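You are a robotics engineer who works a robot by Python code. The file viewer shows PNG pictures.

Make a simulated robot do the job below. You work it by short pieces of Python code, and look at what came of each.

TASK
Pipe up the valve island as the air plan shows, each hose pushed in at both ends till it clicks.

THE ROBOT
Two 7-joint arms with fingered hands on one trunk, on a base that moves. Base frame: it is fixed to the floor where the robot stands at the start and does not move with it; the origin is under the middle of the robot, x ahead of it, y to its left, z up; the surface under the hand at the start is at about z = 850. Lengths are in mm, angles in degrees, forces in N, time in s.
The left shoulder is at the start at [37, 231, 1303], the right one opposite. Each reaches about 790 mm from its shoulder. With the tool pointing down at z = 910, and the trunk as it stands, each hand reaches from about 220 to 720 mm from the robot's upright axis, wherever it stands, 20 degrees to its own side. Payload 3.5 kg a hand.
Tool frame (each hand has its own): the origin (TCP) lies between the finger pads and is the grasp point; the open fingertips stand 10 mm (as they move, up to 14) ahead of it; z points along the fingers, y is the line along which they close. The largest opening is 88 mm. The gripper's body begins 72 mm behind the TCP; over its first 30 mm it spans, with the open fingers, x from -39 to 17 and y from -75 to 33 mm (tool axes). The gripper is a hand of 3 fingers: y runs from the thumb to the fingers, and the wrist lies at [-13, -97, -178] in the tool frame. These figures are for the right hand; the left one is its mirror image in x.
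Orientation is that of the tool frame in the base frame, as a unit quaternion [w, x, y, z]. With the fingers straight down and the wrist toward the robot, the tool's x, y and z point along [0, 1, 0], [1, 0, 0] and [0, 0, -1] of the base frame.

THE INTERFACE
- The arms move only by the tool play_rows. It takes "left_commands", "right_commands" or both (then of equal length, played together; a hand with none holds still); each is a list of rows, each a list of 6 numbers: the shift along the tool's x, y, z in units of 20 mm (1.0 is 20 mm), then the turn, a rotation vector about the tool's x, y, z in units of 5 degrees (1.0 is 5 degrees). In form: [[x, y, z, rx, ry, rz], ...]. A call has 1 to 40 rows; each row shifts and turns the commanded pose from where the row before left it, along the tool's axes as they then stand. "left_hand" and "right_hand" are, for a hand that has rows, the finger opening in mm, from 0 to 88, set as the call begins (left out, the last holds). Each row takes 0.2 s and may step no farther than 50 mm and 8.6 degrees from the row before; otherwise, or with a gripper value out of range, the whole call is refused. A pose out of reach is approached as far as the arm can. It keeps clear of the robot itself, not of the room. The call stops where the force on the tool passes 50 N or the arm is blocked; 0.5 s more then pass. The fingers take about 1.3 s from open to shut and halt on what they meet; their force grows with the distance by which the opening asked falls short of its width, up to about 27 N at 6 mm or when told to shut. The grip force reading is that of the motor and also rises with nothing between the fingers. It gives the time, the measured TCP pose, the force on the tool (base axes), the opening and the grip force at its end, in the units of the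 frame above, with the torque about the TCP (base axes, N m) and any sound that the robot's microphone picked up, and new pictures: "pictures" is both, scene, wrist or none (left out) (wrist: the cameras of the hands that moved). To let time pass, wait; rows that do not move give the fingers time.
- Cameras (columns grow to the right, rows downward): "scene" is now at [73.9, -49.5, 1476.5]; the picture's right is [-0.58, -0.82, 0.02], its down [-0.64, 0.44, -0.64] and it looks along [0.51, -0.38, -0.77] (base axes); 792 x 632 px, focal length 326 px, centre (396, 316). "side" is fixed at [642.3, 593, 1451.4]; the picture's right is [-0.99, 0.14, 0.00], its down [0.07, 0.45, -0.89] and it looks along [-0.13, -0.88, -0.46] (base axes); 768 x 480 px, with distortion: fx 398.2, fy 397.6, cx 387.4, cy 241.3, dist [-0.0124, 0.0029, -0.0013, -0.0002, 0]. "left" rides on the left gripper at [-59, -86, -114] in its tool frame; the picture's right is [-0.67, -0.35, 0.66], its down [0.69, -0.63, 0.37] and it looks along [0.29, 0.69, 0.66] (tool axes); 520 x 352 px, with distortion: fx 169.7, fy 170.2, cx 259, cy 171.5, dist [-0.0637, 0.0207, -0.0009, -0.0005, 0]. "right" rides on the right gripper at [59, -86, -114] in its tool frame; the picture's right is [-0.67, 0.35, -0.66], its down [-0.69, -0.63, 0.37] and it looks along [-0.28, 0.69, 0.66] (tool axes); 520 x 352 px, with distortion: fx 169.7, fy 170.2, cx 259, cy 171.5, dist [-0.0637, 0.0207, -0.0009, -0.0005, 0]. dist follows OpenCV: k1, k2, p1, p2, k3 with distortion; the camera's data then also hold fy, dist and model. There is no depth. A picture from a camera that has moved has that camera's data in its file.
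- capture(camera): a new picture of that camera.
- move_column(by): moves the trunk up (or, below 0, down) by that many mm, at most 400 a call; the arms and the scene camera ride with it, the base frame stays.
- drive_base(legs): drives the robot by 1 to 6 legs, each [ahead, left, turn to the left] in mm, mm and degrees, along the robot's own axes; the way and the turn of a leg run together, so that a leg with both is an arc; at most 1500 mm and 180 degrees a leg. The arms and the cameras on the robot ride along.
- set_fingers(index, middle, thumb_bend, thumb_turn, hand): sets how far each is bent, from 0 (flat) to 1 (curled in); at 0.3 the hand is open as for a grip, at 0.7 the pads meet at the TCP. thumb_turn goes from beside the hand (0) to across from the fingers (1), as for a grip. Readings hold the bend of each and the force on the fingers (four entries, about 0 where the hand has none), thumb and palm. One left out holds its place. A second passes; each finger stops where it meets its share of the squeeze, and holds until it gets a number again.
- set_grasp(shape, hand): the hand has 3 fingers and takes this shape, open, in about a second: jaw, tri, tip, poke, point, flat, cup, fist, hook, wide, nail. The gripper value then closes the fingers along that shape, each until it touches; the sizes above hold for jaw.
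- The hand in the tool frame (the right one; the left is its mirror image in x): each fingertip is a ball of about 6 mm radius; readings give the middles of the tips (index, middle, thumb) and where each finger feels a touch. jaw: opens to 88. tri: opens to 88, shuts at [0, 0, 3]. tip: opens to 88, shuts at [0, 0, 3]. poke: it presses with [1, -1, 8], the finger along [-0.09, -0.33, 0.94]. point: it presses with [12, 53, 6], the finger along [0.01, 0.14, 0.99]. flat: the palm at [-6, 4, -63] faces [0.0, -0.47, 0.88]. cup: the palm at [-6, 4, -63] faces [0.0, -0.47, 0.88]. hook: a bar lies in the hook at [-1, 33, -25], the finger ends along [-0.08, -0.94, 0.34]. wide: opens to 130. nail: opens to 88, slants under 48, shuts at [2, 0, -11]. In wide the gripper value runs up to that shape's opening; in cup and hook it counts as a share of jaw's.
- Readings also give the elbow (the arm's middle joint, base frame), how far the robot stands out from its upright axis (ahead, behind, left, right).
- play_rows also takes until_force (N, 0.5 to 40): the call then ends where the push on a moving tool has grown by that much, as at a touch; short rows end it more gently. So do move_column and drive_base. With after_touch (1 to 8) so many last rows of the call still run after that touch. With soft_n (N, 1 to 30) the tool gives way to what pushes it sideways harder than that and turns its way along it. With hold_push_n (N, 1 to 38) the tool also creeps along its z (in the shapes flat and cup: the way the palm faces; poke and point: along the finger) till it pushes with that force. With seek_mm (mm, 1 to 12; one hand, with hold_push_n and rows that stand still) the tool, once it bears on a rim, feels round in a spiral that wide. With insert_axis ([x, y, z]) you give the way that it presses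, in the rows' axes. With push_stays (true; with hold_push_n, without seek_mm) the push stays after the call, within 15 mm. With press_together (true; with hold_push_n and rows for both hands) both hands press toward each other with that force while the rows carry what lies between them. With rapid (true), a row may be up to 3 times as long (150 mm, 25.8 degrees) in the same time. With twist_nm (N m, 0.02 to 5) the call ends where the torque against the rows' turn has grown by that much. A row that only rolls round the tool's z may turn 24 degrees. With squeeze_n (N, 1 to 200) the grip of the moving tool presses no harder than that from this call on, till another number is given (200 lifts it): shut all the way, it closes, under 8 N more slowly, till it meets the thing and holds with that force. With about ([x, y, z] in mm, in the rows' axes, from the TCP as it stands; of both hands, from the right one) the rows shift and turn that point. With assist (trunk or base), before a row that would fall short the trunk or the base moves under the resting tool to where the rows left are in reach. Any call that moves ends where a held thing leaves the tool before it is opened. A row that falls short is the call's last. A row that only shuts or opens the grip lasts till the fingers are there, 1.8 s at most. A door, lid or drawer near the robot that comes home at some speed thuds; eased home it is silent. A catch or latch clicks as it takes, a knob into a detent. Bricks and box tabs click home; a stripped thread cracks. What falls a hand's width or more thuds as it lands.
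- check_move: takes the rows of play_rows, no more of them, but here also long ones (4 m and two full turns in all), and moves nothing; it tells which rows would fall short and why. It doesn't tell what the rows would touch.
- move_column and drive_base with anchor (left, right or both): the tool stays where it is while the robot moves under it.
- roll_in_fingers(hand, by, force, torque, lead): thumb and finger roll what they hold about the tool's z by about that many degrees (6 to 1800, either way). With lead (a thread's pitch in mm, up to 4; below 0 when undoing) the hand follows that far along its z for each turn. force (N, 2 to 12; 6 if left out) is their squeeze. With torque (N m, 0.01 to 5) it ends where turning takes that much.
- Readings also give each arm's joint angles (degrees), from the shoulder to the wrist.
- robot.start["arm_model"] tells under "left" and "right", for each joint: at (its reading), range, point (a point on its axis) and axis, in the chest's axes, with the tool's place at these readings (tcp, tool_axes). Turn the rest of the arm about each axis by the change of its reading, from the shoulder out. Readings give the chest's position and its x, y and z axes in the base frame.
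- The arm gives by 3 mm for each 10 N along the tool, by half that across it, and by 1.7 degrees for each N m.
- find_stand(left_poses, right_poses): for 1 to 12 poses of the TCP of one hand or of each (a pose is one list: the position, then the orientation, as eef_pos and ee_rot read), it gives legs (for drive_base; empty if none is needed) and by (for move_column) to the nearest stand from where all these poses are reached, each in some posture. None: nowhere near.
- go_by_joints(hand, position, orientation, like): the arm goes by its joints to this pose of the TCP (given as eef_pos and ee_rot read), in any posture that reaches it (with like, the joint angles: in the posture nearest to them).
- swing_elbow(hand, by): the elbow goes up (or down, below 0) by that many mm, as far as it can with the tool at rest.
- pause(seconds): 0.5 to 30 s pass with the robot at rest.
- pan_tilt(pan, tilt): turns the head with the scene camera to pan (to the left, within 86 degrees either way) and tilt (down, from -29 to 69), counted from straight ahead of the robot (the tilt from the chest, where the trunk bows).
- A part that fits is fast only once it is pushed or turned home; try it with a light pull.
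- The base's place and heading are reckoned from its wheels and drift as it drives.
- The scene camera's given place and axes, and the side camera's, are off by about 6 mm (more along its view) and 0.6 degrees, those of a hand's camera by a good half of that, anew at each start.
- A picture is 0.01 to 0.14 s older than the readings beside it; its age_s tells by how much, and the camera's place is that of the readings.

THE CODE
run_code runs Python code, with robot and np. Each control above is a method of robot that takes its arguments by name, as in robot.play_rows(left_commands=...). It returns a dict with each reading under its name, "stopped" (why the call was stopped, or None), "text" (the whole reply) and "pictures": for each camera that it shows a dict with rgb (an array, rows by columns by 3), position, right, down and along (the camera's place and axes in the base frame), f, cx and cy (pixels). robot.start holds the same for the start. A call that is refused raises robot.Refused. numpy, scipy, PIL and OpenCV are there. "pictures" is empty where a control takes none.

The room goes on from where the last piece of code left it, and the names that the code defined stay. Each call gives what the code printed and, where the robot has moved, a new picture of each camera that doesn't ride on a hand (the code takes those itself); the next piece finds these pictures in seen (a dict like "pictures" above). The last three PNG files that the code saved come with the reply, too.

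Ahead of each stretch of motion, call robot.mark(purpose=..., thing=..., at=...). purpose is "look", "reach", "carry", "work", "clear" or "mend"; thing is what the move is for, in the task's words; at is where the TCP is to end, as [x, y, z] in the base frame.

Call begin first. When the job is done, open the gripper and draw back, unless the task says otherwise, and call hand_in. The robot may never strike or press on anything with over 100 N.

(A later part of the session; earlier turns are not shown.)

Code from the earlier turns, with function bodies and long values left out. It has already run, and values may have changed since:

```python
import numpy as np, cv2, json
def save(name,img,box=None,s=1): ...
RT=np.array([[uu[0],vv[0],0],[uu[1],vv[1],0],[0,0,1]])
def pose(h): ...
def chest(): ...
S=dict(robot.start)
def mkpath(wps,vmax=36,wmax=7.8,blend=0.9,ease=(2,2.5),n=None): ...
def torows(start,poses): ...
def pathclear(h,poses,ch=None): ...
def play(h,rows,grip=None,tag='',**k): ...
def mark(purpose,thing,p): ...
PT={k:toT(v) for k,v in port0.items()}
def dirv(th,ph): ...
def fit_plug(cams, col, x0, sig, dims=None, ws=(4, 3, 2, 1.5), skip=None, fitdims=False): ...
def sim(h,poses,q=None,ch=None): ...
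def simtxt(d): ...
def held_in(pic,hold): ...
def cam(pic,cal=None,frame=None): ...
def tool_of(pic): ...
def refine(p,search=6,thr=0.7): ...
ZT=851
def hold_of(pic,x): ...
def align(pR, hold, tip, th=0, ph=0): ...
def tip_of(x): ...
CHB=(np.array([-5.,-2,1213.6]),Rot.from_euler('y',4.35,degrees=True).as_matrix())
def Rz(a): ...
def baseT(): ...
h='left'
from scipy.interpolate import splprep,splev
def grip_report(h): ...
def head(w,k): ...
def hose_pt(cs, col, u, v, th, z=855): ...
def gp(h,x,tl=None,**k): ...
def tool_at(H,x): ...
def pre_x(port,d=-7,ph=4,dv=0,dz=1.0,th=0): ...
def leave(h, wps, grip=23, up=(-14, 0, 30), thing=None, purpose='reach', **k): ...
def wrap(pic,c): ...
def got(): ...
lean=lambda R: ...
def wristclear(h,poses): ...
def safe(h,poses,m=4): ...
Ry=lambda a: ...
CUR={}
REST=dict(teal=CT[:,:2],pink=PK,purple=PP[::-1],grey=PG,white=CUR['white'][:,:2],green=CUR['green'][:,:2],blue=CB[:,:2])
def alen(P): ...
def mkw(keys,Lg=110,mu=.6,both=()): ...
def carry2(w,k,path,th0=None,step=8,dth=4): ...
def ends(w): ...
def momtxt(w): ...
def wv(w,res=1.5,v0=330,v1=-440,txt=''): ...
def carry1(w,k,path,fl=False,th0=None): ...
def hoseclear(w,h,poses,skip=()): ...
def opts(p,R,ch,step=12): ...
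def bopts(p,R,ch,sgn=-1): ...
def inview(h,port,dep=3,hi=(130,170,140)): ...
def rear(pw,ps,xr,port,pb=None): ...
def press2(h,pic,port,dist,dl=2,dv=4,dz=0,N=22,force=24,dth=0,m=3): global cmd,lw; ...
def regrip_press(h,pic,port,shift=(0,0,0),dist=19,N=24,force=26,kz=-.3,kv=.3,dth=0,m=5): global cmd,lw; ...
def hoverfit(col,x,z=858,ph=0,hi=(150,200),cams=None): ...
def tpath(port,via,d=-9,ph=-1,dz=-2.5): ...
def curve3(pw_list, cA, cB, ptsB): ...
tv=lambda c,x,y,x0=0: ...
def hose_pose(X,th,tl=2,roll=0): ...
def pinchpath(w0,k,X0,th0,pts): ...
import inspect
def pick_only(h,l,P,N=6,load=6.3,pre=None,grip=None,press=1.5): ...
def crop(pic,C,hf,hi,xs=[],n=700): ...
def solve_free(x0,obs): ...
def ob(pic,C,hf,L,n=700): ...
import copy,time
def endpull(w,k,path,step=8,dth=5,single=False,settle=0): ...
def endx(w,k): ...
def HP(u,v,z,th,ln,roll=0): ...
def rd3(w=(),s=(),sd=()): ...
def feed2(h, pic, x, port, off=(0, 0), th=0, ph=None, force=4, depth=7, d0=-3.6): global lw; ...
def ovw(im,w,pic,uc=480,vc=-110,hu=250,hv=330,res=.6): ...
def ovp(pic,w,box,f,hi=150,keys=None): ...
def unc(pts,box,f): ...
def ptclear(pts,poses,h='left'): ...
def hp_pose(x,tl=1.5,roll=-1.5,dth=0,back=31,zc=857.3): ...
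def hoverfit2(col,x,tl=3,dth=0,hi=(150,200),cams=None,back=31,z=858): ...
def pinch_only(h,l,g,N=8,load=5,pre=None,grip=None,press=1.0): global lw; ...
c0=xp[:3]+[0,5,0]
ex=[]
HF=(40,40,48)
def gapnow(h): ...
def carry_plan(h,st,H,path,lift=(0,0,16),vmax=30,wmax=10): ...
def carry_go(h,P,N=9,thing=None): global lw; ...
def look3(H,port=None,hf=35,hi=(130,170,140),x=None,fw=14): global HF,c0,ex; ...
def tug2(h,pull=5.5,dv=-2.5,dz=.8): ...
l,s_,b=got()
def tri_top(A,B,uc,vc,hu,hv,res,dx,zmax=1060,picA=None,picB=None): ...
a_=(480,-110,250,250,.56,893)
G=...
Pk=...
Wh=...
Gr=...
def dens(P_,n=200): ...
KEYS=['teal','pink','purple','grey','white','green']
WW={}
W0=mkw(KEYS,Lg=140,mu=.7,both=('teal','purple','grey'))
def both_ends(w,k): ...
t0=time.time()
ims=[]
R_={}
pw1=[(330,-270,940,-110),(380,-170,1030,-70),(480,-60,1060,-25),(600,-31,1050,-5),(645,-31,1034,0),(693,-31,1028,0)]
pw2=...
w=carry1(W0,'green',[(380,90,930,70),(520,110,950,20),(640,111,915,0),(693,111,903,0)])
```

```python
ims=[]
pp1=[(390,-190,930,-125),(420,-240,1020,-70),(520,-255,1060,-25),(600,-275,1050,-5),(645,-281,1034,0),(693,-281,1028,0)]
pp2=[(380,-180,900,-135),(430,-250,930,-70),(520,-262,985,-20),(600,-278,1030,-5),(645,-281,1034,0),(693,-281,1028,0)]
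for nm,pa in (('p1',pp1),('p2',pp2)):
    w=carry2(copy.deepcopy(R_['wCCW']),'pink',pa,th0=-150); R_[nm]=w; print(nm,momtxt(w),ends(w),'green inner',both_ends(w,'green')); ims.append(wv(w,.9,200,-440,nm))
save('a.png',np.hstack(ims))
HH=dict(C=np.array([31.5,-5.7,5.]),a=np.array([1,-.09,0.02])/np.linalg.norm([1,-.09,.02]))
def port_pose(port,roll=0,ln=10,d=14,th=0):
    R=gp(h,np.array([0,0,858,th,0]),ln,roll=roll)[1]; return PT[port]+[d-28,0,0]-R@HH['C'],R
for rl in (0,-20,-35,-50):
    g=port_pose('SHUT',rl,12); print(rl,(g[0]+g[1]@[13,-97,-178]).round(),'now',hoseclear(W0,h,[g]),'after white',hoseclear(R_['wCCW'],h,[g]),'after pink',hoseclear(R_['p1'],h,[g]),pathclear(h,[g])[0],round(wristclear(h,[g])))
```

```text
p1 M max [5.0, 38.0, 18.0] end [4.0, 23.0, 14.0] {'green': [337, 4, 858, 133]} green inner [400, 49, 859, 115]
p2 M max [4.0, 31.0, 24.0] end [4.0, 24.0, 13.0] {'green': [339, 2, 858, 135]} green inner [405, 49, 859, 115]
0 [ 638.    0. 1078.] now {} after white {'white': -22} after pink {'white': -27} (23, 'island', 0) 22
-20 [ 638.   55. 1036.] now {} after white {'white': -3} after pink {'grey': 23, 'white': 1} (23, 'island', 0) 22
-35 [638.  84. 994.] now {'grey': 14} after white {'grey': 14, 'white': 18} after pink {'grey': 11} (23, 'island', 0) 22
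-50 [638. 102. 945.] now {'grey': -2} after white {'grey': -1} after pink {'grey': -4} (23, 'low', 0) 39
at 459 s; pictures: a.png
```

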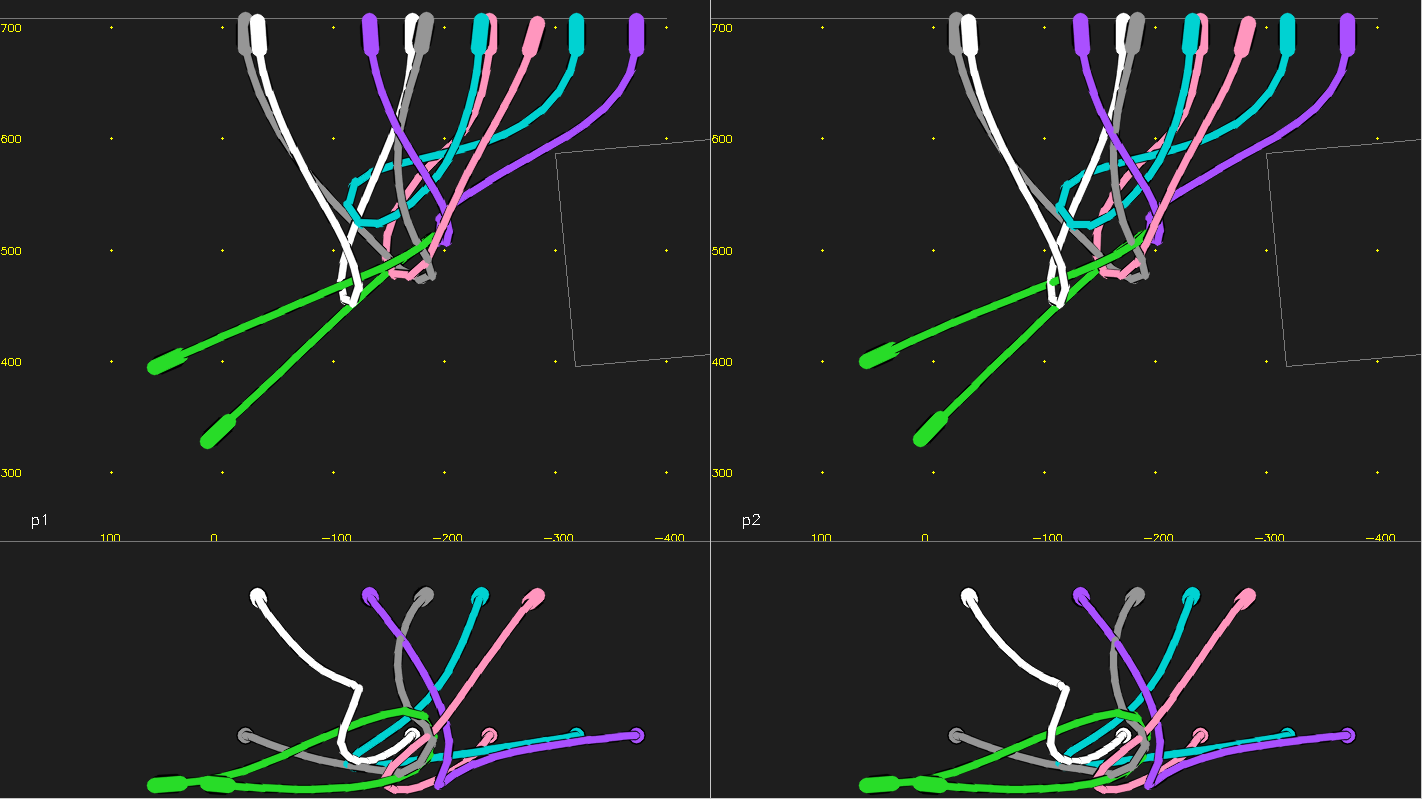

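```python
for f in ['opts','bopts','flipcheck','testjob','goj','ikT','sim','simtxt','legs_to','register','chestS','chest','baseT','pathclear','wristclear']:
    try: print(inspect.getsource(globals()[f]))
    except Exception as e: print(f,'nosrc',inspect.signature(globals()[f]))
print(baseT(),S['trunk travel left (down, up)'],S['stands out'],S['head pan, tilt'])
print([ (j['range']) for j in robot.start['arm_model']['left']['joints']] if 'joints' in robot.start['arm_model']['left'] else robot.start['arm_model']['left'])
```

```text
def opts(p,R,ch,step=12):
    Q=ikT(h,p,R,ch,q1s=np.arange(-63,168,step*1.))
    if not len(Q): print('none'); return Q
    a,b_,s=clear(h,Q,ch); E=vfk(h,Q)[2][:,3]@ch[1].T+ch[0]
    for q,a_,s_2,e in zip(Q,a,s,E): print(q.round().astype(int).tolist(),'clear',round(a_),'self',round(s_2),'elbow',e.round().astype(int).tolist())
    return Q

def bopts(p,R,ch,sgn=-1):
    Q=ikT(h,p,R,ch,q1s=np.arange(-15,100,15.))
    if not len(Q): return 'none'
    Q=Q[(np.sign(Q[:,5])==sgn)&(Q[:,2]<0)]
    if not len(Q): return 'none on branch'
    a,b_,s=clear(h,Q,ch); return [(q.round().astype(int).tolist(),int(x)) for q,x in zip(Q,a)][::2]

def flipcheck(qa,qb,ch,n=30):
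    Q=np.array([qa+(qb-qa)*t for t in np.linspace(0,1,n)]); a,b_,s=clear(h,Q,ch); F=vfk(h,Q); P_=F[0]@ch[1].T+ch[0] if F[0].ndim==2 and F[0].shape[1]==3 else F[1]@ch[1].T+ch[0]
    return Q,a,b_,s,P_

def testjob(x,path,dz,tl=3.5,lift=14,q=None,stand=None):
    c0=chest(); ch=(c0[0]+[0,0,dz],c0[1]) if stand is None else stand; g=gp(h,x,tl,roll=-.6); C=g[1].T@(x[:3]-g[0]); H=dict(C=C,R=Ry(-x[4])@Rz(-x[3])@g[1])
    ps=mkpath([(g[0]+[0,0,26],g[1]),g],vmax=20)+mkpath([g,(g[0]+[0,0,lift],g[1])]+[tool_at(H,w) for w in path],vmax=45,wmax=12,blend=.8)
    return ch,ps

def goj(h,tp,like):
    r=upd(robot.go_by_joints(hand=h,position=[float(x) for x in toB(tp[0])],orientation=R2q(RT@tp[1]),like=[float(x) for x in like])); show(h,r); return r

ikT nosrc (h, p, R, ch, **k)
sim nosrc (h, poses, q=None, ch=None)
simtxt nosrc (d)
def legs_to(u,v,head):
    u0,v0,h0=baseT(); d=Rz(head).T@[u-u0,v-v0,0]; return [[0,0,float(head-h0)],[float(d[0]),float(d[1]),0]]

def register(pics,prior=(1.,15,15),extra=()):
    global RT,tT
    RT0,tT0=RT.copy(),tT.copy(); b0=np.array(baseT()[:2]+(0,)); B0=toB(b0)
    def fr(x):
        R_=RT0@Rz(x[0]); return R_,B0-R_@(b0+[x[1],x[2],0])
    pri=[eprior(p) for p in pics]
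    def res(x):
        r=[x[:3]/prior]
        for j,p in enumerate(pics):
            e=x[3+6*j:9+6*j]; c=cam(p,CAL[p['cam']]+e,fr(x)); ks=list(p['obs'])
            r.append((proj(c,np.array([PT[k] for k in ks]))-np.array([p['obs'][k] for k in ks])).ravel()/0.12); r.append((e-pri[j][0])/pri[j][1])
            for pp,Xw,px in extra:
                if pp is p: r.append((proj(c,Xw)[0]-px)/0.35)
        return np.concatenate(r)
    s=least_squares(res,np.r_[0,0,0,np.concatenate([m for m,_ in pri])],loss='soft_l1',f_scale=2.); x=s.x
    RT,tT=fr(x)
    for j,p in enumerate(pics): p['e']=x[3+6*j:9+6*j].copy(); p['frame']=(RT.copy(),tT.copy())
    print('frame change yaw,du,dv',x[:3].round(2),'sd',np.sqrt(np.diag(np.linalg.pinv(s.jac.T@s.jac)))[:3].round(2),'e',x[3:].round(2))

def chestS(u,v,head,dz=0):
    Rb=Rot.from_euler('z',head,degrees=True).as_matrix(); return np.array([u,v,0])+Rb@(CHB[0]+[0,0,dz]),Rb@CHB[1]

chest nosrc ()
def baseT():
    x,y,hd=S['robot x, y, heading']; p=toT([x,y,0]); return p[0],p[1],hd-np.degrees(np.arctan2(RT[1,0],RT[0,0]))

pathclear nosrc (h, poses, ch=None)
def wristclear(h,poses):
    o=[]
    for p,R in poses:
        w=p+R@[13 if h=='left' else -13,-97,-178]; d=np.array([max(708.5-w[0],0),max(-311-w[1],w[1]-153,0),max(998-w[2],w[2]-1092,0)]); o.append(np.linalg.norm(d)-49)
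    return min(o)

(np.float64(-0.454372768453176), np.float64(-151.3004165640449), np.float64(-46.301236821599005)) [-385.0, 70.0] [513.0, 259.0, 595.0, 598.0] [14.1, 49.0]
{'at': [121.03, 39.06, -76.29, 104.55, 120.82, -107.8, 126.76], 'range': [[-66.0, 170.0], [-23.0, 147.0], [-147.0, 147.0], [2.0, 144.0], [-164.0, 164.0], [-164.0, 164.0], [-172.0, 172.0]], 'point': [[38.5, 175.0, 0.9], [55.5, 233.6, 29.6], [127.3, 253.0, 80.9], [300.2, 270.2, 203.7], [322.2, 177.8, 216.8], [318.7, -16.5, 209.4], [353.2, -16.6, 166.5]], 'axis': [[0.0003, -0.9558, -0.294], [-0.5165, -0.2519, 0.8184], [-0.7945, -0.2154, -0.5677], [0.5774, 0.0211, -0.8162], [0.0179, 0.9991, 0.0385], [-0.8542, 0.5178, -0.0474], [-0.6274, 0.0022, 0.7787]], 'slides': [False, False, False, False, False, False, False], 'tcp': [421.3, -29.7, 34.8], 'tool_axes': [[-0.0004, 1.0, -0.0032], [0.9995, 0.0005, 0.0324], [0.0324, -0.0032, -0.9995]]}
at 459 s; pictures: none, as the robot has not moved
```

```python
xgi=np.array([313,65,858,108,0.]); ch=chest(); print(ch[0].round(),np.round(ch[1],2),CHB[0].round())
print('green pick'); g=hp_pose(xgi,2); opts(*g,ch,20)
print('SUCK'); gs=port_pose('SUCK',0,12); opts(*gs,ch,20)
print('white pick'); xw=np.array([350,-295,858,-122,0.]); opts(*hp_pose(xw,2),ch,20)
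print('port 3'); opts(*port_pose('3',0,6),ch,20)
print('port 8'); opts(*port_pose('8',0,6),ch,20)
```

```text
[ -12. -137. 1310.] [[ 0.7  0.7  0. ]
 [-0.7  0.7 -0. ]
 [-0.  -0.   1. ]] [  -5.   -2. 1214.]
green pick
[-43, 49, -32, 134, 6, -103, 145] clear 153 self 65 elbow [210, 270, 1161]
[-3, 71, -81, 135, 30, -122, -168] clear 156 self 65 elbow [382, 201, 1186]
[17, 71, -104, 135, 37, -126, -152] clear 157 self 65 elbow [424, 151, 1190]
[37, 64, -128, 135, 46, -127, -135] clear 157 self 65 elbow [459, 81, 1190]
[-43, 49, -32, 134, 122, 103, -99] clear 153 self 65 elbow [210, 270, 1161]
[-23, 66, -57, 135, 123, 116, -83] clear 155 self 65 elbow [322, 242, 1178]
[-3, 71, -81, 135, 125, 122, -72] clear 156 self 65 elbow [382, 201, 1186]
[17, 71, -104, 135, 128, 126, -61] clear 157 self 65 elbow [424, 151, 1190]
[37, 64, -128, 135, 135, 127, -45] clear 157 self 65 elbow [459, 81, 1190]
SUCK
[17, 89, -78, 58, -154, -54, -124] clear 63 self 325 elbow [437, 176, 1281]
[37, 88, -110, 58, -133, -58, -133] clear 58 self 321 elbow [455, 150, 1293]
[-3, 84, -41, 57, -30, 55, 41] clear 68 self 325 elbow [412, 200, 1256]
[17, 89, -78, 58, -3, 54, 27] clear 63 self 325 elbow [437, 176, 1281]
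[37, 88, -110, 58, 16, 58, 16] clear 58 self 321 elbow [455, 150, 1293]
[-3, 45, 41, 57, 104, -99, -73] clear 73 self 255 elbow [356, 158, 1110]
[17, 33, 78, 58, 75, -127, -73] clear 63 self 215 elbow [385, 66, 1087]
[37, 35, 110, 58, 36, -133, -91] clear 53 self 216 elbow [435, 5, 1127]
[-3, 45, 41, 57, -137, 99, 47] clear 73 self 255 elbow [356, 158, 1110]
[37, 35, 110, 58, 119, 133, -8] clear 53 self 216 elbow [435, 5, 1127]
white pick
[37, 34, -54, 78, 125, -121, -83] clear 8 self 148 elbow [421, -52, 1115]
[57, 41, -88, 79, 136, -91, -100] clear 7 self 148 elbow [464, -87, 1195]
[77, 36, -122, 78, 158, -68, -121] clear 10 self 148 elbow [462, -152, 1264]
[37, 34, -54, 78, -138, 121, 13] clear 8 self 147 elbow [421, -52, 1115]
[57, 41, -88, 79, -98, 91, 26] clear 7 self 147 elbow [464, -87, 1195]
[77, 36, -122, 78, -60, 68, 21] clear 10 self 147 elbow [462, -152, 1264]
port 3
[-3, 90, -16, 82, 144, -56, -60] clear 86 self 329 elbow [422, 197, 1302]
[-3, 90, -16, 82, -66, 56, 90] clear 86 self 329 elbow [422, 197, 1302]
[17, 99, -48, 83, -44, 48, 81] clear 89 self 325 elbow [434, 179, 1346]
[37, 102, -73, 84, -35, 45, 76] clear 90 self 322 elbow [439, 168, 1362]
[57, 102, -96, 84, -28, 44, 71] clear 91 self 319 elbow [443, 159, 1373]
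[77, 101, -120, 83, -21, 43, 66] clear 92 self 315 elbow [448, 148, 1385]
[-3, 65, 16, 82, 118, -88, -38] clear 77 self 303 elbow [398, 184, 1186]
[17, 35, 48, 83, 104, -139, -22] clear 70 self 214 elbow [393, 57, 1092]
[77, 28, 120, 83, -5, -134, -95] clear 77 self 215 elbow [466, -147, 1268]
[-3, 65, 16, 82, -113, 88, 90] clear 77 self 303 elbow [398, 184, 1186]
[77, 28, 120, 83, 76, 134, -14] clear 77 self 215 elbow [466, -147, 1268]
port 8
[37, 56, -24, 73, 101, -73, -20] clear 69 self 262 elbow [473, 31, 1195]
[57, 71, -68, 74, 122, -47, -31] clear 76 self 284 elbow [496, 36, 1287]
[77, 72, -102, 74, 145, -33, -47] clear 82 self 277 elbow [501, 12, 1341]
[37, 56, -24, 73, -120, 73, 119] clear 69 self 262 elbow [473, 31, 1195]
[57, 71, -68, 74, -82, 47, 125] clear 76 self 284 elbow [496, 36, 1287]
[77, 72, -102, 74, -52, 33, 115] clear 82 self 277 elbow [501, 12, 1341]
[97, 64, -140, 74, 4, 28, 80] clear 89 self 253 elbow [494, -41, 1393]
[37, 24, 24, 73, 74, -112, -22] clear 69 self 160 elbow [412, -73, 1112]
[57, 3, 68, 74, 37, -125, -45] clear 76 self 131 elbow [374, -195, 1154]
[77, 1, 102, 74, 1, -113, -72] clear 84 self 161 elbow [375, -243, 1234]
[97, 14, 140, 74, -41, -86, -100] clear 92 self 182 elbow [406, -236, 1341]
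[57, 3, 68, 74, 130, 125, 48] clear 76 self 131 elbow [374, -195, 1154]
[77, 1, 102, 74, 107, 113, 34] clear 84 self 161 elbow [375, -243, 1234]
[97, 14, 140, 74, 89, 86, 30] clear 92 self 182 elbow [406, -236, 1341]
at 459 s; pictures: none, as the robot has not moved
```

```python
xw=np.array(fit_plug([cam(s_)],'white',[312,-316,858,-128,0],(5,5,.05,8,.1))[:5]); print(xw.round(1))
for dth in (-15,0,12):
    for tl in (0,3): g=hp_pose(xw,tl,dth=dth); print(dth,tl,pathclear(h,[g,(g[0]+[0,0,24],g[1])]),bopts(*g,ch)[:2])
def Hnom(g,x):
    a=HH['a']; aT=g[1]@a; th=np.degrees(np.arctan2(aT[1],aT[0])); th+=360*np.round((x[3]-th)/360); ph=np.degrees(np.arcsin(aT[2]))
    return dict(C=HH['C'].copy(),a=a.copy(),R=Ry(-ph)@Rz(-th)@g[1])
g=hp_pose(xw,2.5,dth=-4); hv=(g[0]+[0,0,26],g[1]); Hw=Hnom(g,xw)
wps=[HP(560,-165,1085,-25,6),HP(400,-190,1040,-85,4),HP(320,-262,935,-128,3),hv]
rows,poses,ok=leave(h,wps,up=(-10,0,24),vmax=40,wmax=11); print(ok,hoseclear(W0,h,poses[2:]),pathclear(h,poses))
for pa in ([(320,-270,930,-112,8),(380,-170,1020,-72,18),(490,-60,1055,-25,16),(600,-31,1045,-4,12),(645,-31,1030,0,11),pre_x('3',d=-12,th=0,ph=10,dz=-1)],
           [(320,-270,930,-112,5),(380,-170,1020,-80,10),(490,-60,1055,-40,8),(600,-31,1045,-10,8),(645,-31,1030,0,8),pre_x('3',d=-12,th=0,ph=8,dz=-1)]):
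    ps=mkpath([g,(g[0]+[0,0,16],g[1])]+[tool_at(Hw,w) for w in pa],vmax=34,wmax=10,ease=(2.5,2.5),blend=.8); fin=[port_pose('3',-1.5,5,d) for d in (-4,7,14)]
    d=sim(h,poses+[g]+ps+fin); print(len(ps),simtxt(d),pathclear(h,ps)[0])
print(type(d),d.keys() if hasattr(d,'keys') else len(d))
```

```text
[ 312.  -315.5  858.  -127.8    0. ]
-15 0 ((2, 'plan', 9), (14, 'plan', 9)) [([45, 27, -66, 76, 127, -127, -87], 57), ([75, 27, -114, 76, 146, -82, -115], 64)]
-15 3 ((-4, 'plan', 9), (8, 'plan', 9)) [([45, 29, -66, 77, 127, -124, -91], 51), ([75, 29, -115, 77, 147, -80, -120], 58)]
0 0 ((-1, 'plan', 9), (10, 'plan', 9)) [([30, 19, -38, 77, 125, -151, -65], 43), ([60, 34, -91, 78, 135, -92, -97], 41)]
0 3 ((-1, 'plan', 9), (7, 'plan', 9)) [([30, 21, -39, 78, 123, -145, -71], 38), ([60, 36, -92, 79, 136, -89, -101], 36)]
12 0 ((17, 'plan', 9), (23, 'plan', 9)) [([30, 24, -41, 79, 120, -134, -67], 31), ([60, 37, -92, 80, 136, -83, -94], 29)]
12 3 ((20, 'plan', 9), (25, 'plan', 9)) [([30, 26, -42, 80, 120, -129, -72], 28), ([60, 39, -93, 81, 137, -80, -98], 26)]
17 rows;  | err 0.000 arm 50(row 16) hand 6 self 112 limit 22 q4min 80 q6min 60 dq 9 end [45, 33, -64, 83, 130, -120, -82] (6, 'plan', 9)
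True {} ((6, 'plan', 9), (6, 'plan', 9))
19 err 0.000 arm 39(row 17) hand -5 self 93 limit 11 q4min 77 q6min 45 dq 14 end [-5, 87, -11, 80, 143, -61, -58] (-1, 'plan', 9)
19 err 0.010 arm 39(row 17) hand -5 self 96 limit 6 q4min 77 q6min 43 dq 34 end [0, 92, -21, 80, 151, -55, -64] (-1, 'plan', 9)
<class 'dict'> dict_keys(['Q', 'err', 'arm', 'hand', 'slf', 'marg', 'q4', 'q6', 'dq', 'iarm'])
at 459 s; pictures: none, as the robot has not moved
```

```python
g=hp_pose(xw,2,dth=13); hv=(g[0]+[0,0,25],g[1])
wps=[HP(560,-170,1088,-22,6),HP(400,-200,1040,-78,4),HP(322,-268,938,-112,3),hv]
rows,poses,ok=leave(h,wps,up=(-10,0,24),vmax=40,wmax=11); print(ok,hoseclear(W0,h,poses[2:]),pathclear(h,poses),wristclear(h,poses))
if ok and pathclear(h,poses)[0][0]>12:
    THING='white hose end for port 3'; mark('reach',THING,g[0]); r=play(h,[[0]*6]+rows,grip=20,rapid=True,pictures='wrist'); lw=wrap(r['pictures'][h],h); print(r.get('heard'))
```

```text
16 rows;  | err 0.000 arm 36(row 15) hand 26 self 119 limit 25 q4min 80 q6min 59 dq 8 end [42, 37, -62, 85, 127, -108, -77] (27, 'plan', 9)
True {} ((27, 'plan', 9), (27, 'plan', 9)) 78.38940684392715
left T [ 326.1 -287.4  887.9] q [  42.   37.  -61.   86.  127. -109.  -76.] elbow [ 434.  -58. 1137.] F [ 0.3 -0.3 -0.2] w 21.8 gf 0.1 t 464.7
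   {"left joints allow a turn about the tool's z of": [200.0, -190.0]}
None
at 465 s; pictures: scene, side
```

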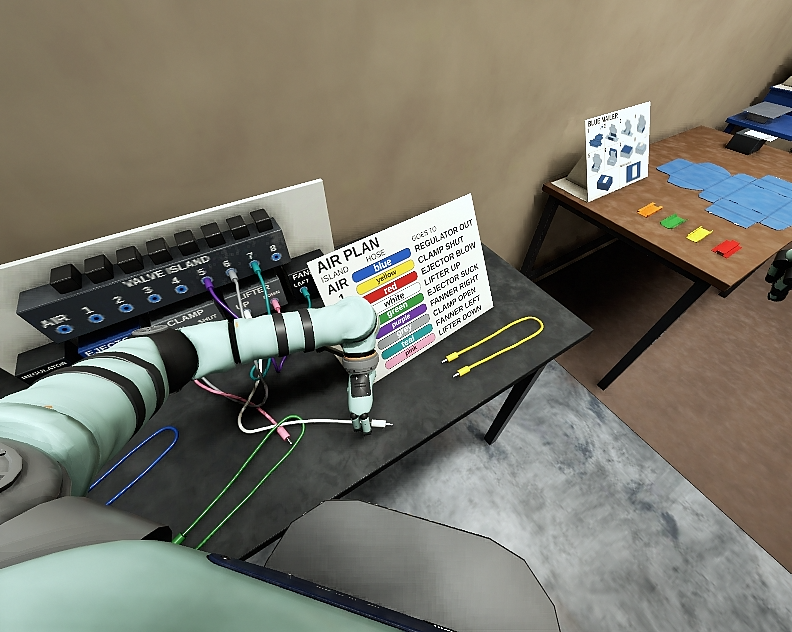

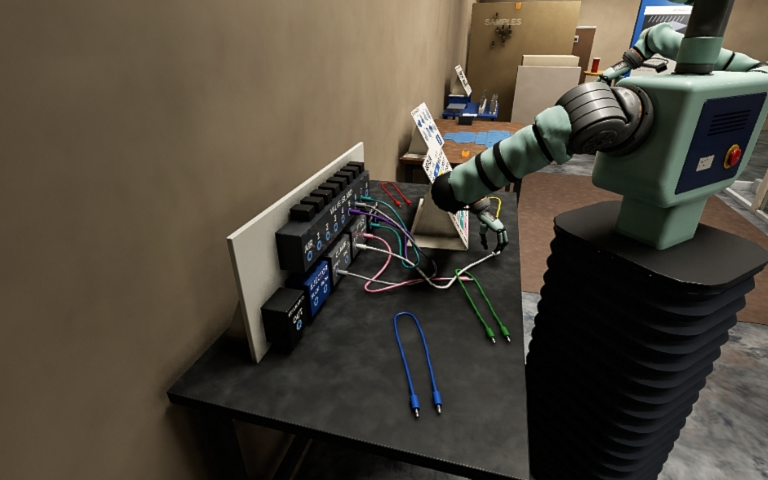

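```python
def hover3(col,x,tl=2,dth=0,hi=(200,230,200),back=31,fit=True):
    global c0,ex,HF
    xs=np.array(fit_plug([cam(s_)],col,list(x),(3,3,.05,4,.1))[:5]) if fit else np.array(x,float); print('scene fit',xs.round(1))
    for d in (35,50): q=xs[:3]-dirv(xs[3],0)*d; hp=hose_pt([cam(l),cam(s_)],col,q[0],q[1],xs[3],857); print('  hose',d,hp.round(1),'side offset',round(float((hp-q)@dirv(xs[3]+90,0)),1))
    tp=np.array(S[h+'_fingertips']); g=hp_pose(xs,tl,dth=dth,back=back); ex=[(g[0]+g[1]@t,6) for t in tp]; c0=xs[:3]-dirv(xs[3],0)*12; HF=(50,50,58)
    save('a.png',np.hstack([crop(p_,c0,f_,h_,[xs],600) for p_,f_,h_ in zip((l,s_,b),HF,hi)])); return xs
l,s_,b=got(); xs=hover3('white',xw,2,13)
```

```text
scene fit [ 311.8 -315.5  858.  -125.1    0. ]
  hose 35 [ 331.1 -286.2  861. ] side offset -1.1
  hose 50 [ 339.8 -274.   861.3] side offset -1.0
at 465 s; pictures: a.png
```

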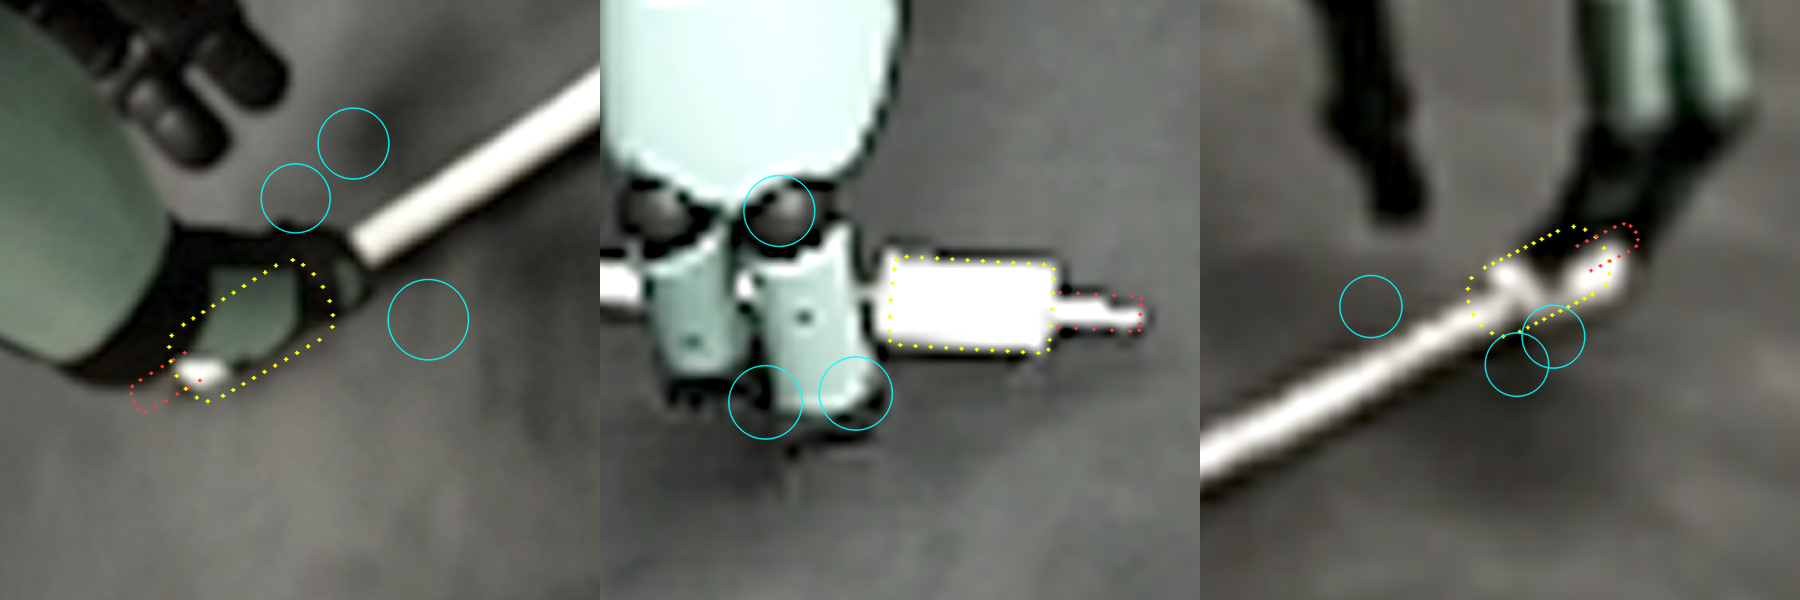

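```python
for d in (30,40,55,75): q=xs[:3]-dirv(xs[3],0)*d; print(d,hose_pt([cam(l),cam(b)],'white',q[0],q[1],xs[3],858).round(1),hose_pt([cam(l),cam(s_)],'white',q[0],q[1],xs[3],858).round(1),hose_pt([cam(s_),cam(b)],'white',q[0],q[1],xs[3],858).round(1))
```

```text
30 [ 327.5 -289.8  859.3] [ 329.1 -290.9  863.1] [ 332.2 -293.1  853.7]
40 [ 333.1 -281.6  859.2] [ 333.8 -282.   860.6] [ 334.9 -282.8  857.1]
55 [ 341.6 -269.1  858.9] [ 342.8 -270.   861.7] [ 345.1 -271.6  854.8]
75 [ 352.6 -252.4  859. ] [ 353.6 -253.2  861.4] [ 355.6 -254.5  855.4]
at 465 s; pictures: none, as the robot has not moved
```

```python
def lift_check(h,d=(0,0,16),N=8):
    global lw
    st=pose(h); d=np.array(d,float); r=play(h,torows(st,[(st[0]+d*.3,st[1]),(st[0]+d,st[1])]),grip=0,squeeze_n=N,pictures='wrist'); lw=wrap(r['pictures'][h],h); grip_report(h); print('  gap',round(gapnow(h),1)); return gapnow(h)>12.2
xp=np.array([310.7,-314.9,858,-124.5,0]); g=hp_pose(xp,1,dth=10,back=32.5); print(pathclear(h,[g]))
if pinch_only(h,l,g,load=3.8,press=.6):
    H=Hnom(g,xp); mark('carry',THING,PT['3']+[-70,0,0]); lift_check(h,(-2,2,16))
```

```text
((23, 'table', 6), (23, 'table', 6))
left T [ 326.8 -288.2  861.2] q [  40.   34.  -62.   81.  124. -108.  -79.] elbow [ 420.  -61. 1126.] F [-0.3  0.4  0.4] w 22.0 gf 0.1 t 467.3
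   {'left_touch': [None, None, [-2.5, -20.1, 10.0]], "left joints allow a turn about the tool's z of": [200.0, -180.0], 'a touch in row 9; it went on from row 13': ''}
  F [0.0, 0.1, 0.9] tips [[-5.3, 15.7, 1.8], [9.4, 16.6, 2.6], [0.3, -16.8, 2.0]] touch-tip [None, None, [-2.8, -3.3, 8.0]]
  off [-0.2 -1.1  0.2]
left T [ 326.9 -288.9  861.2] q [  40.   34.  -62.   81.  124. -108.  -79.] elbow [ 422.  -64. 1125.] F [-0.5  1.3  7.2] w 0.3 gf 0.0 t 468.6
   {'left_mean force': [1.1, -1.1, 5.36], 'left_touch': [None, None, [-3.0, -14.3, 10.5]], 'right_mean force': [-0.1, -0.11, 0.05], "left joints allow a turn about the tool's z of": [200.0, -180.0]}
  F [0.0, 0.0, 7.0] tips [[-4.6, 4.7, 4.2], [8.8, 3.8, 3.4], [0.4, -11.2, 4.4]] touch-tip [None, None, [-3.4, -3.1, 6.1]]
  gap 15.5 tip heights [6.0, 7.0, 5.6] Fz 5.36
left T [ 324.3 -286.   873.9] q [  41.   36.  -62.   85.  125. -108.  -76.] elbow [ 429.  -62. 1135.] F [-0.2  0.4 -0.2] w 0.3 gf 8.8 t 469.6
   {"left joints allow a turn about the tool's z of": [200.0, -190.0]}
  F [0.0, 0.0, 0.0] tips [[-6.0, 3.8, 3.8], [8.4, 2.7, 3.9], [0.4, -11.2, 4.4]] touch-tip [None, None, None]
  gap 14.5
at 470 s; pictures: scene, side
```

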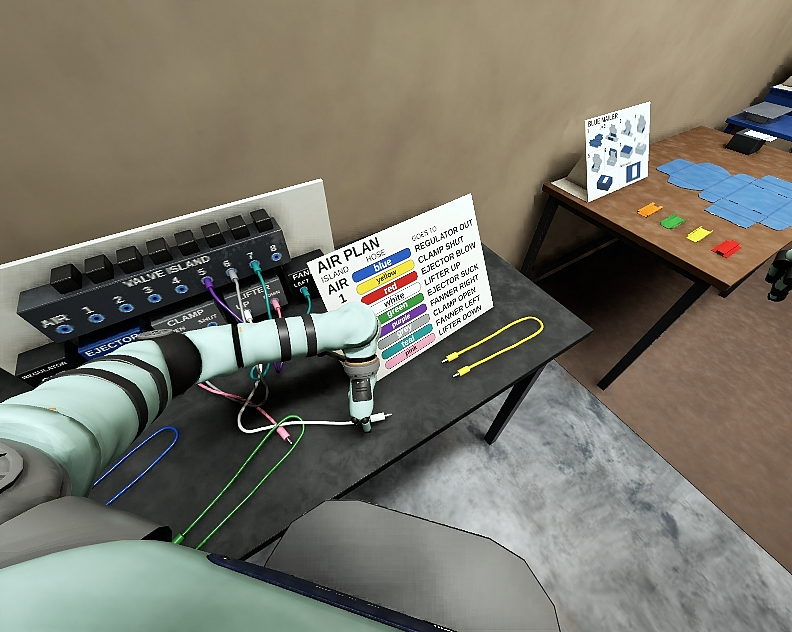

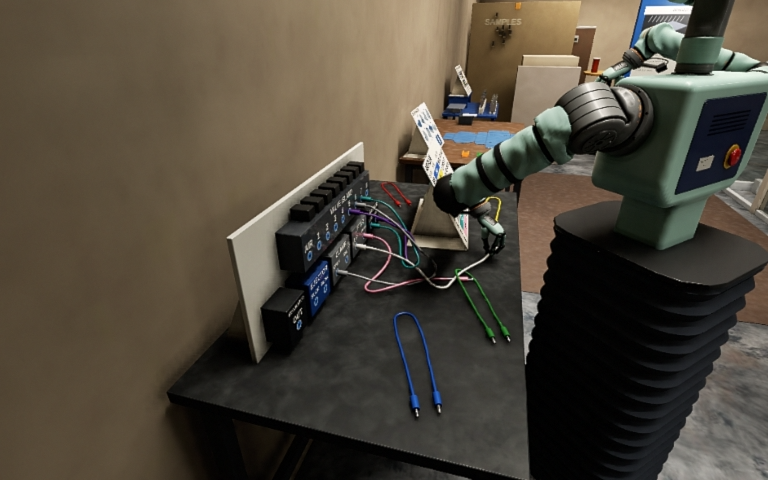

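```python
l,s_,b=got(); x0=look3(H,None,40,(230,250,230),fw=0)
```

```text
nominal [ 316.4 -317.6  869.5 -109.3   -0.3] tip
at 470 s; pictures: a.png
```

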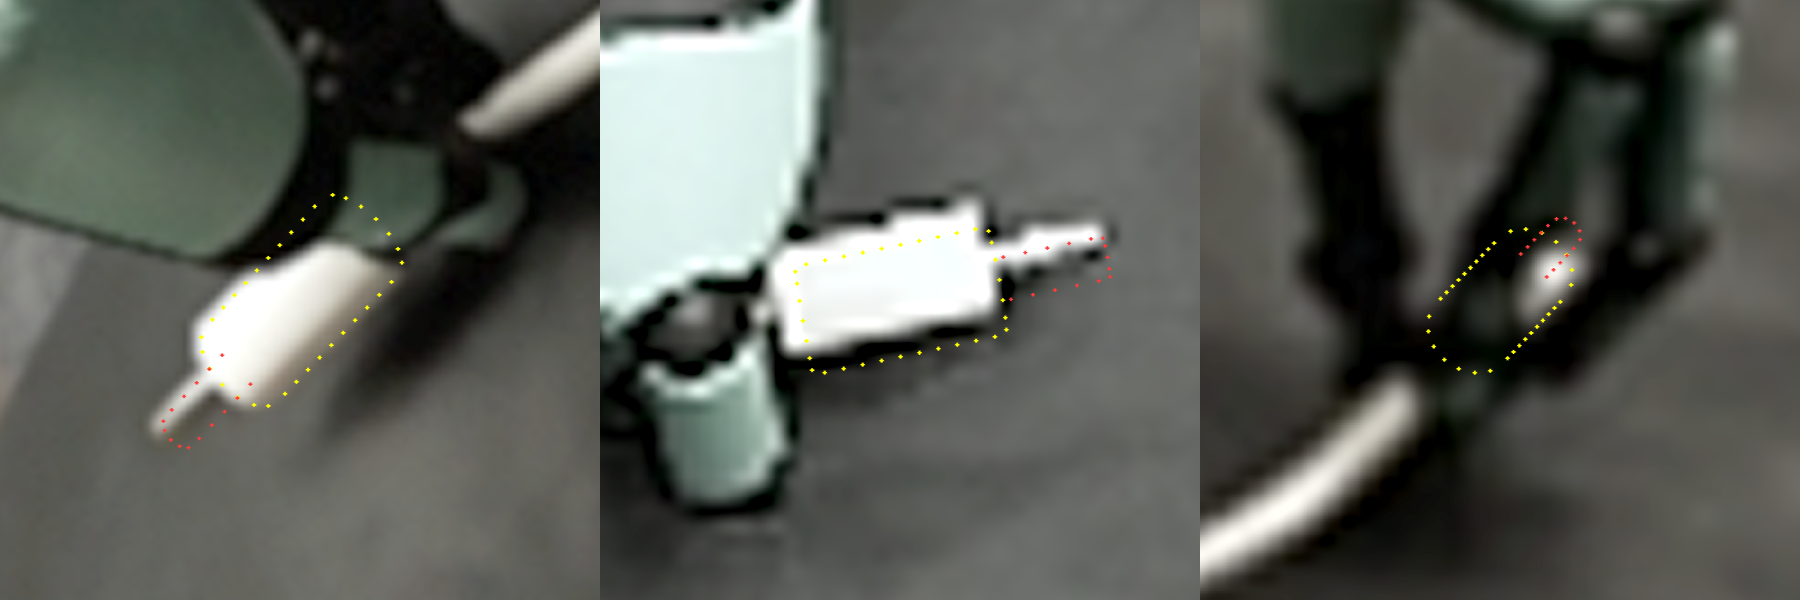

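```python
obs=rd3(w=[('pt',156,432,28,.6),('pt',218,372,13,.8),('ln',300,305,.8)],s=[('pt',1105,236,28,.9),('pt',990,258,13,.9),('pt',778,303,-13,.9)])
def sethold(xc):
    H=hold_of(l,xc); st=tool_of(l); H['R']=Ry(-xc[4])@Rz(-xc[3])@st[1]; print('hold',H['C'].round(1),H['a'].round(2)); return H,st
xc=solve_free(x0,obs); H,st=sethold(xc)
def cpath(st,H,pa,fin=(),vmax=34,wmax=10):
    ps=mkpath([st]+[tool_at(H,w) for w in pa],vmax=vmax,wmax=wmax,ease=(2.5,2.5),blend=.8); f=[tool_at(H,w) for w in fin]
    print(len(ps),simtxt(sim(h,ps+f)),'lean',round(lean(ps[-1][1]),1)); ok=safe(h,ps); return ps,ok
def chk(st,ps):
    rows=torows(st,ps); return robot.check_move(**{h+'_commands':[[float(v) for v in r] for r in rows]})['text']
pa=[(322,-272,930,-100,12),(380,-170,1020,-68,20),(490,-60,1055,-25,18),(600,-31,1045,-4,15),(645,-31,1029,0,14),pre_x('3',d=-12,th=0,ph=13,dz=-1)]
fin=[pre_x('3',d=-4,th=0,ph=8,dz=0),pre_x('3',d=6,th=0,ph=3,dz=0),pre_x('3',d=22,th=0,ph=7,dz=0)]
ps,ok=cpath(st,H,pa,fin); print(chk(st,ps+[tool_at(H,w) for w in fin])[:600])
```

```text
x [ 318.6 -317.7  872.4 -111.1    4.3] sd [0.5 0.4 0.8 1.4 2.3] res [-0.2 -0.1  1.6 -1.  -0.7 -1.  -0.4 -0.3 -0.2  2.8 -1. ]
hold [30.8 -7.7  2. ] [ 1.  -0.1 -0.1]
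18 err 0.000 arm 39(row 0) hand 9 self 90 limit 8 q4min 73 q6min 39 dq 18 end [5, 85, -19, 73, 146, -67, -61] lean 9.7
  clear (37, 'plan', 9) wrist 81.9 
every row is in reach
left fingertips at the last pose, as now bent (base frame): [[594.0, -307.0, 1020.0], [607.0, -314.0, 1021.0], [606.0, -297.0, 1021.0]]
at 470 s; pictures: scene, side
```

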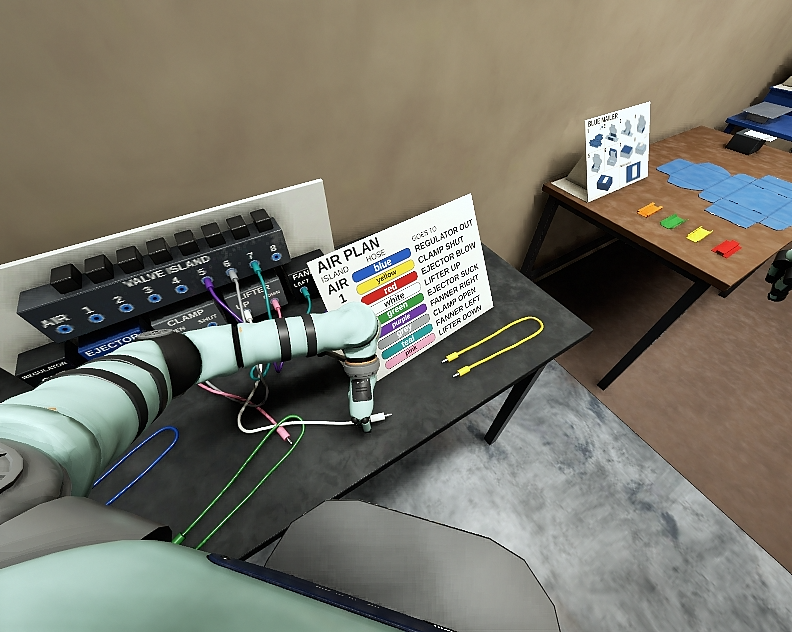

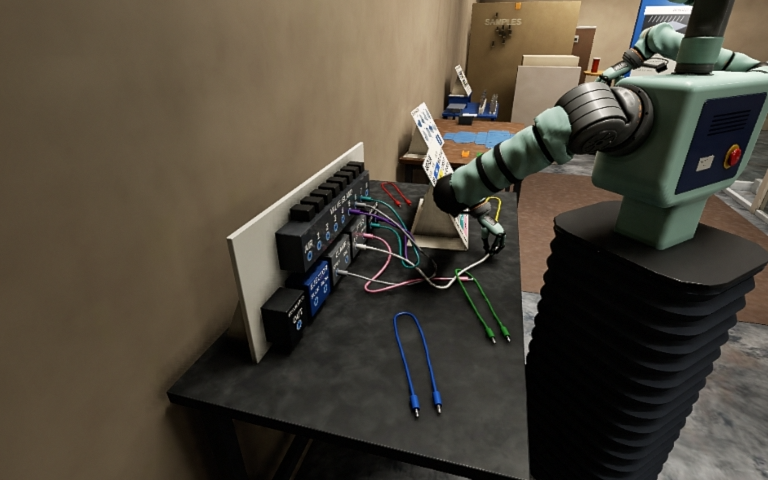

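```python
def gocarry(st,ps,thing=None):
    global lw
    mark('carry',thing or THING,ps[-1][0]); r=play(h,torows(st,ps),rapid=True,pictures='wrist'); lw=wrap(r['pictures'][h],h); grip_report(h); print('  gap',round(gapnow(h),1),r.get('heard'))
if ok: gocarry(st,ps)
```

```text
left T [ 639.8  -37.6 1016.7] q [-14.  84.  -1.  88. 135. -57. -59.] elbow [ 398.  215. 1274.] F [-0.3  0.6  0. ] w 0.3 gf 8.3 t 473.7
   {"left joints allow a turn about the tool's z of": [200.0, -30.0]}
  F [0.0, 0.0, 0.0] tips [[-6.0, 3.8, 3.8], [8.4, 2.7, 3.9], [0.4, -11.2, 4.4]] touch-tip [None, None, None]
  gap 14.5 None
at 474 s; pictures: scene, side
```

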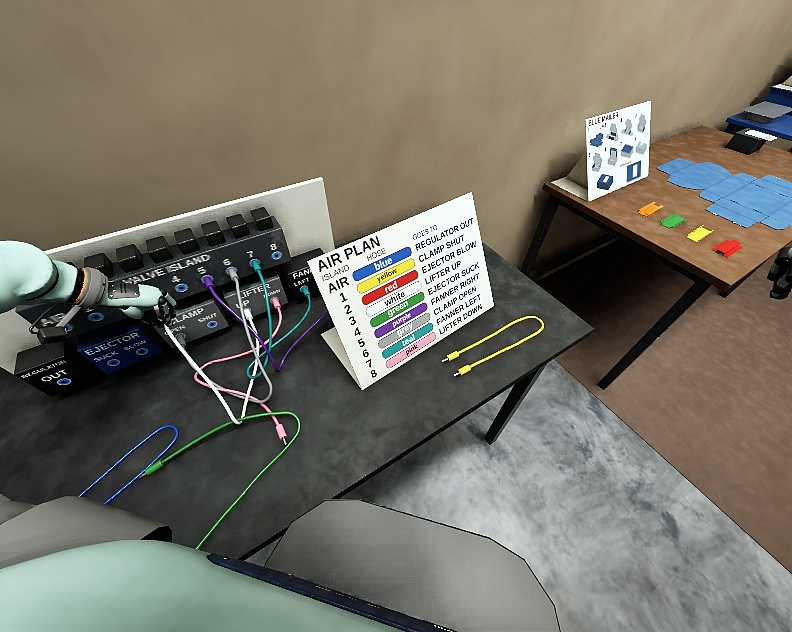

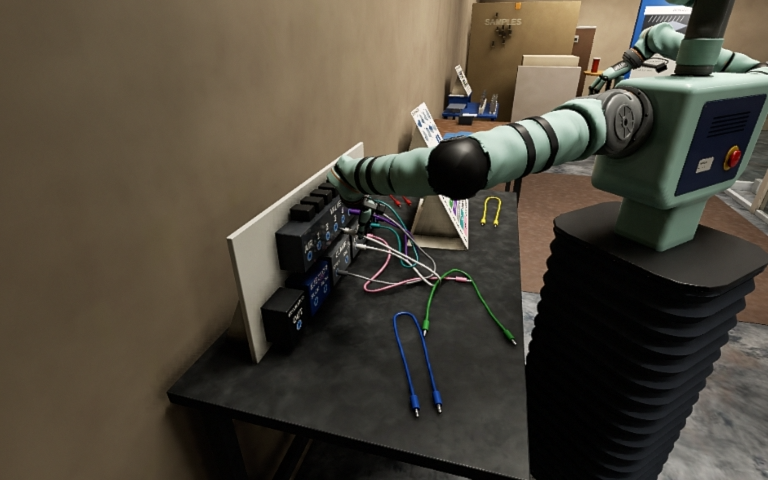

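```python
l,s_,b=got(); port='3'; x0=look3(H,port,hi=(220,250,230))
```

```text
nominal [ 671.8  -31.4 1019.8    0.    12.6] tip [-8.9 -0.3 -2.1]
at 474 s; pictures: a.png
```

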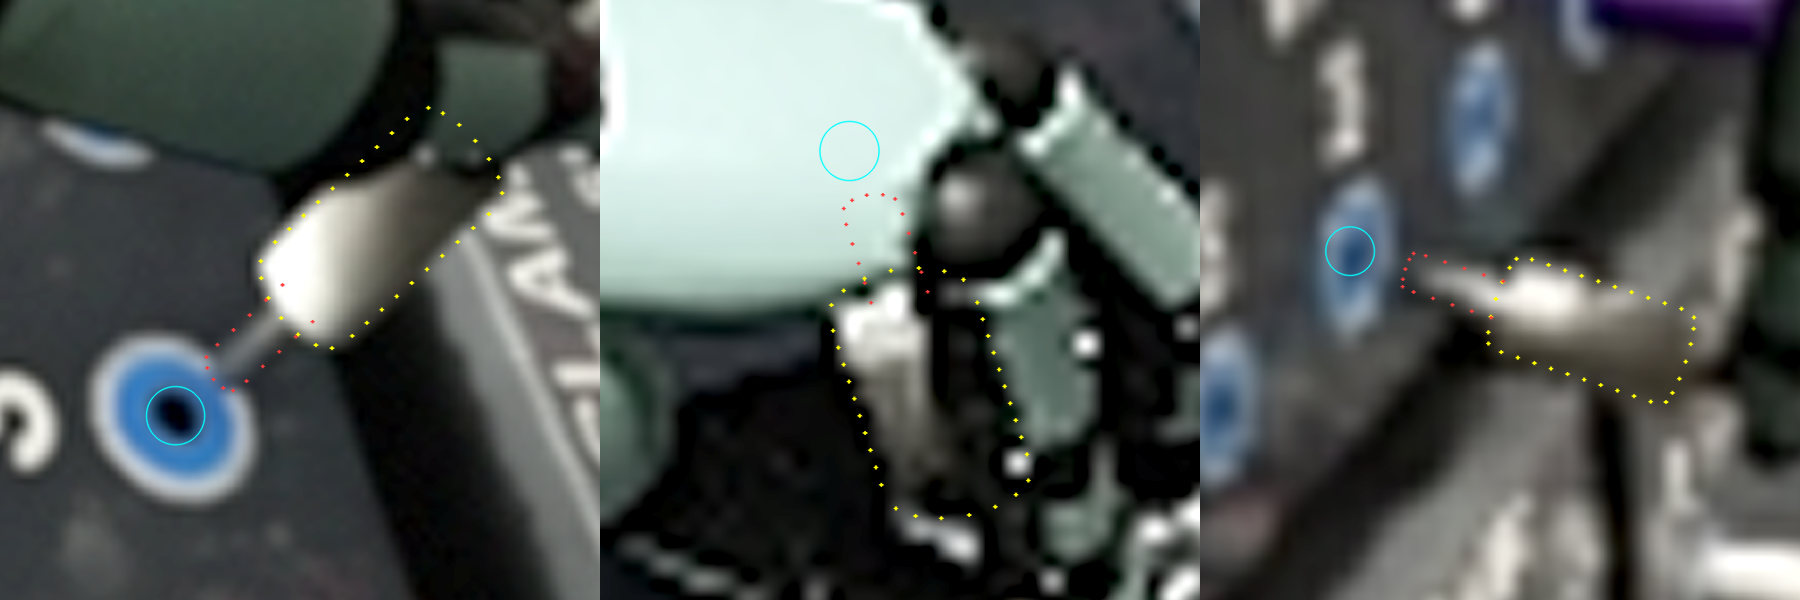

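```python
def feed2(h,pic,x,port,off=(0,0),th=0,ph=None,force=4,depth=7,d0=-3.6,phf=0):
    # hose pinch: align, creep over the rim, come level and go on to 'depth' past the port plane
    global lw
    hold=hold_of(pic,x); st=tool_of(pic); ph=x[4] if ph is None else ph; dd=(tip_of(x)-PT[port])[0]
    ds=([min(d0-1.5,(dd+d0)/2),d0-.7] if dd<d0-2.5 else [])+[d0]+list(np.arange(d0+1.2,.5,1.2)); ds+=list(np.linspace(ds[-1],depth,int(np.ceil((depth-ds[-1])/2.2))+1)[1:])
    poses=[align(st,hold,PT[port]+[d,off[0],off[1]],th,phf+(ph-phf)*np.clip(1-(d+.3)/5,0,1)) for d in ds]
    if not safe(h,poses): return hold,None
    r=play(h,torows(st,poses),until_force=force,pictures='wrist'); lw=wrap(r['pictures'][h],h); refine(lw); d=tip_of(held_in(lw,hold))-PT[port]; print('  tip at',d.round(1),r.get('heard'),'F',(np.array(S[h+'_ft_force'])@RT).round(1),'lean',round(lean(pose(h)[1]),1)); grip_report(h); return hold,d
obs=rd3(w=[('pt',220,374,28,.7),('pt',283,315,13,.8),('ln',250,345,.5),('ln',400,235,.7)],s=[('ln',898,330,1.),('ln',935,520,1.)],sd=[('pt',1412,270,28,1.2),('ln',1470,289,.6),('ln',1560,318,.8),('ln',1660,348,.8)])
x=solve_free(x0,obs); print((tip_of(x)-PT[port]).round(1),hold_of(l,x)['C'].round(1),hold_of(l,x)['a'].round(2)); x=.65*x+.35*x0
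mark('work','white hose into port 3',PT[port]+[-45,0,0]); hold,d=feed2(h,l,x,port,ph=9,force=4,depth=7,phf=2.5)
```

```text
x [ 673.3  -29.7 1021.2   -4.3   10.2] sd [0.8 0.4 0.4 1.2 1.6] res [-0.9  0.2  1.8 -1.   0.2 -1.9  0.3  0.7 -1.5 -0.4  0.2  0.3  0.8]
[-7.3 -0.6 -1.9] [32.4 -9.5  0.8] [ 1.  0. -0.]
  clear (22, 'island', 3) wrist 70.5 
left T [ 653.4  -38.5 1026.3] q [ -3.  84.  -8.  78. 142. -69. -52.] elbow [ 415.  194. 1271.] F [-3.7 -0.6  0.1] w 0.3 gf 8.1 t 476.9
  STOPPED stopped in row 10 (left hand): the force on the tool changed by as much as was asked; the commanded pose now lies on the row's line, as far along as the tool got
   {"left joints allow a turn about the tool's z of": [200.0, -40.0], 'stopped in row 10 (left hand)': "the force on the tool changed by as much as was asked; the commanded pose now lies on the row's line, as far along as the tool got"}
  tip at [ 6.   0.1 -0.1] None F [-3.7 -0.6  0.1] lean 1.0
  F [0.0, 0.0, 0.0] tips [[-6.0, 3.8, 3.8], [8.4, 2.7, 3.9], [0.4, -11.2, 4.4]] touch-tip [None, None, None]
at 477 s; pictures: scene, side
```

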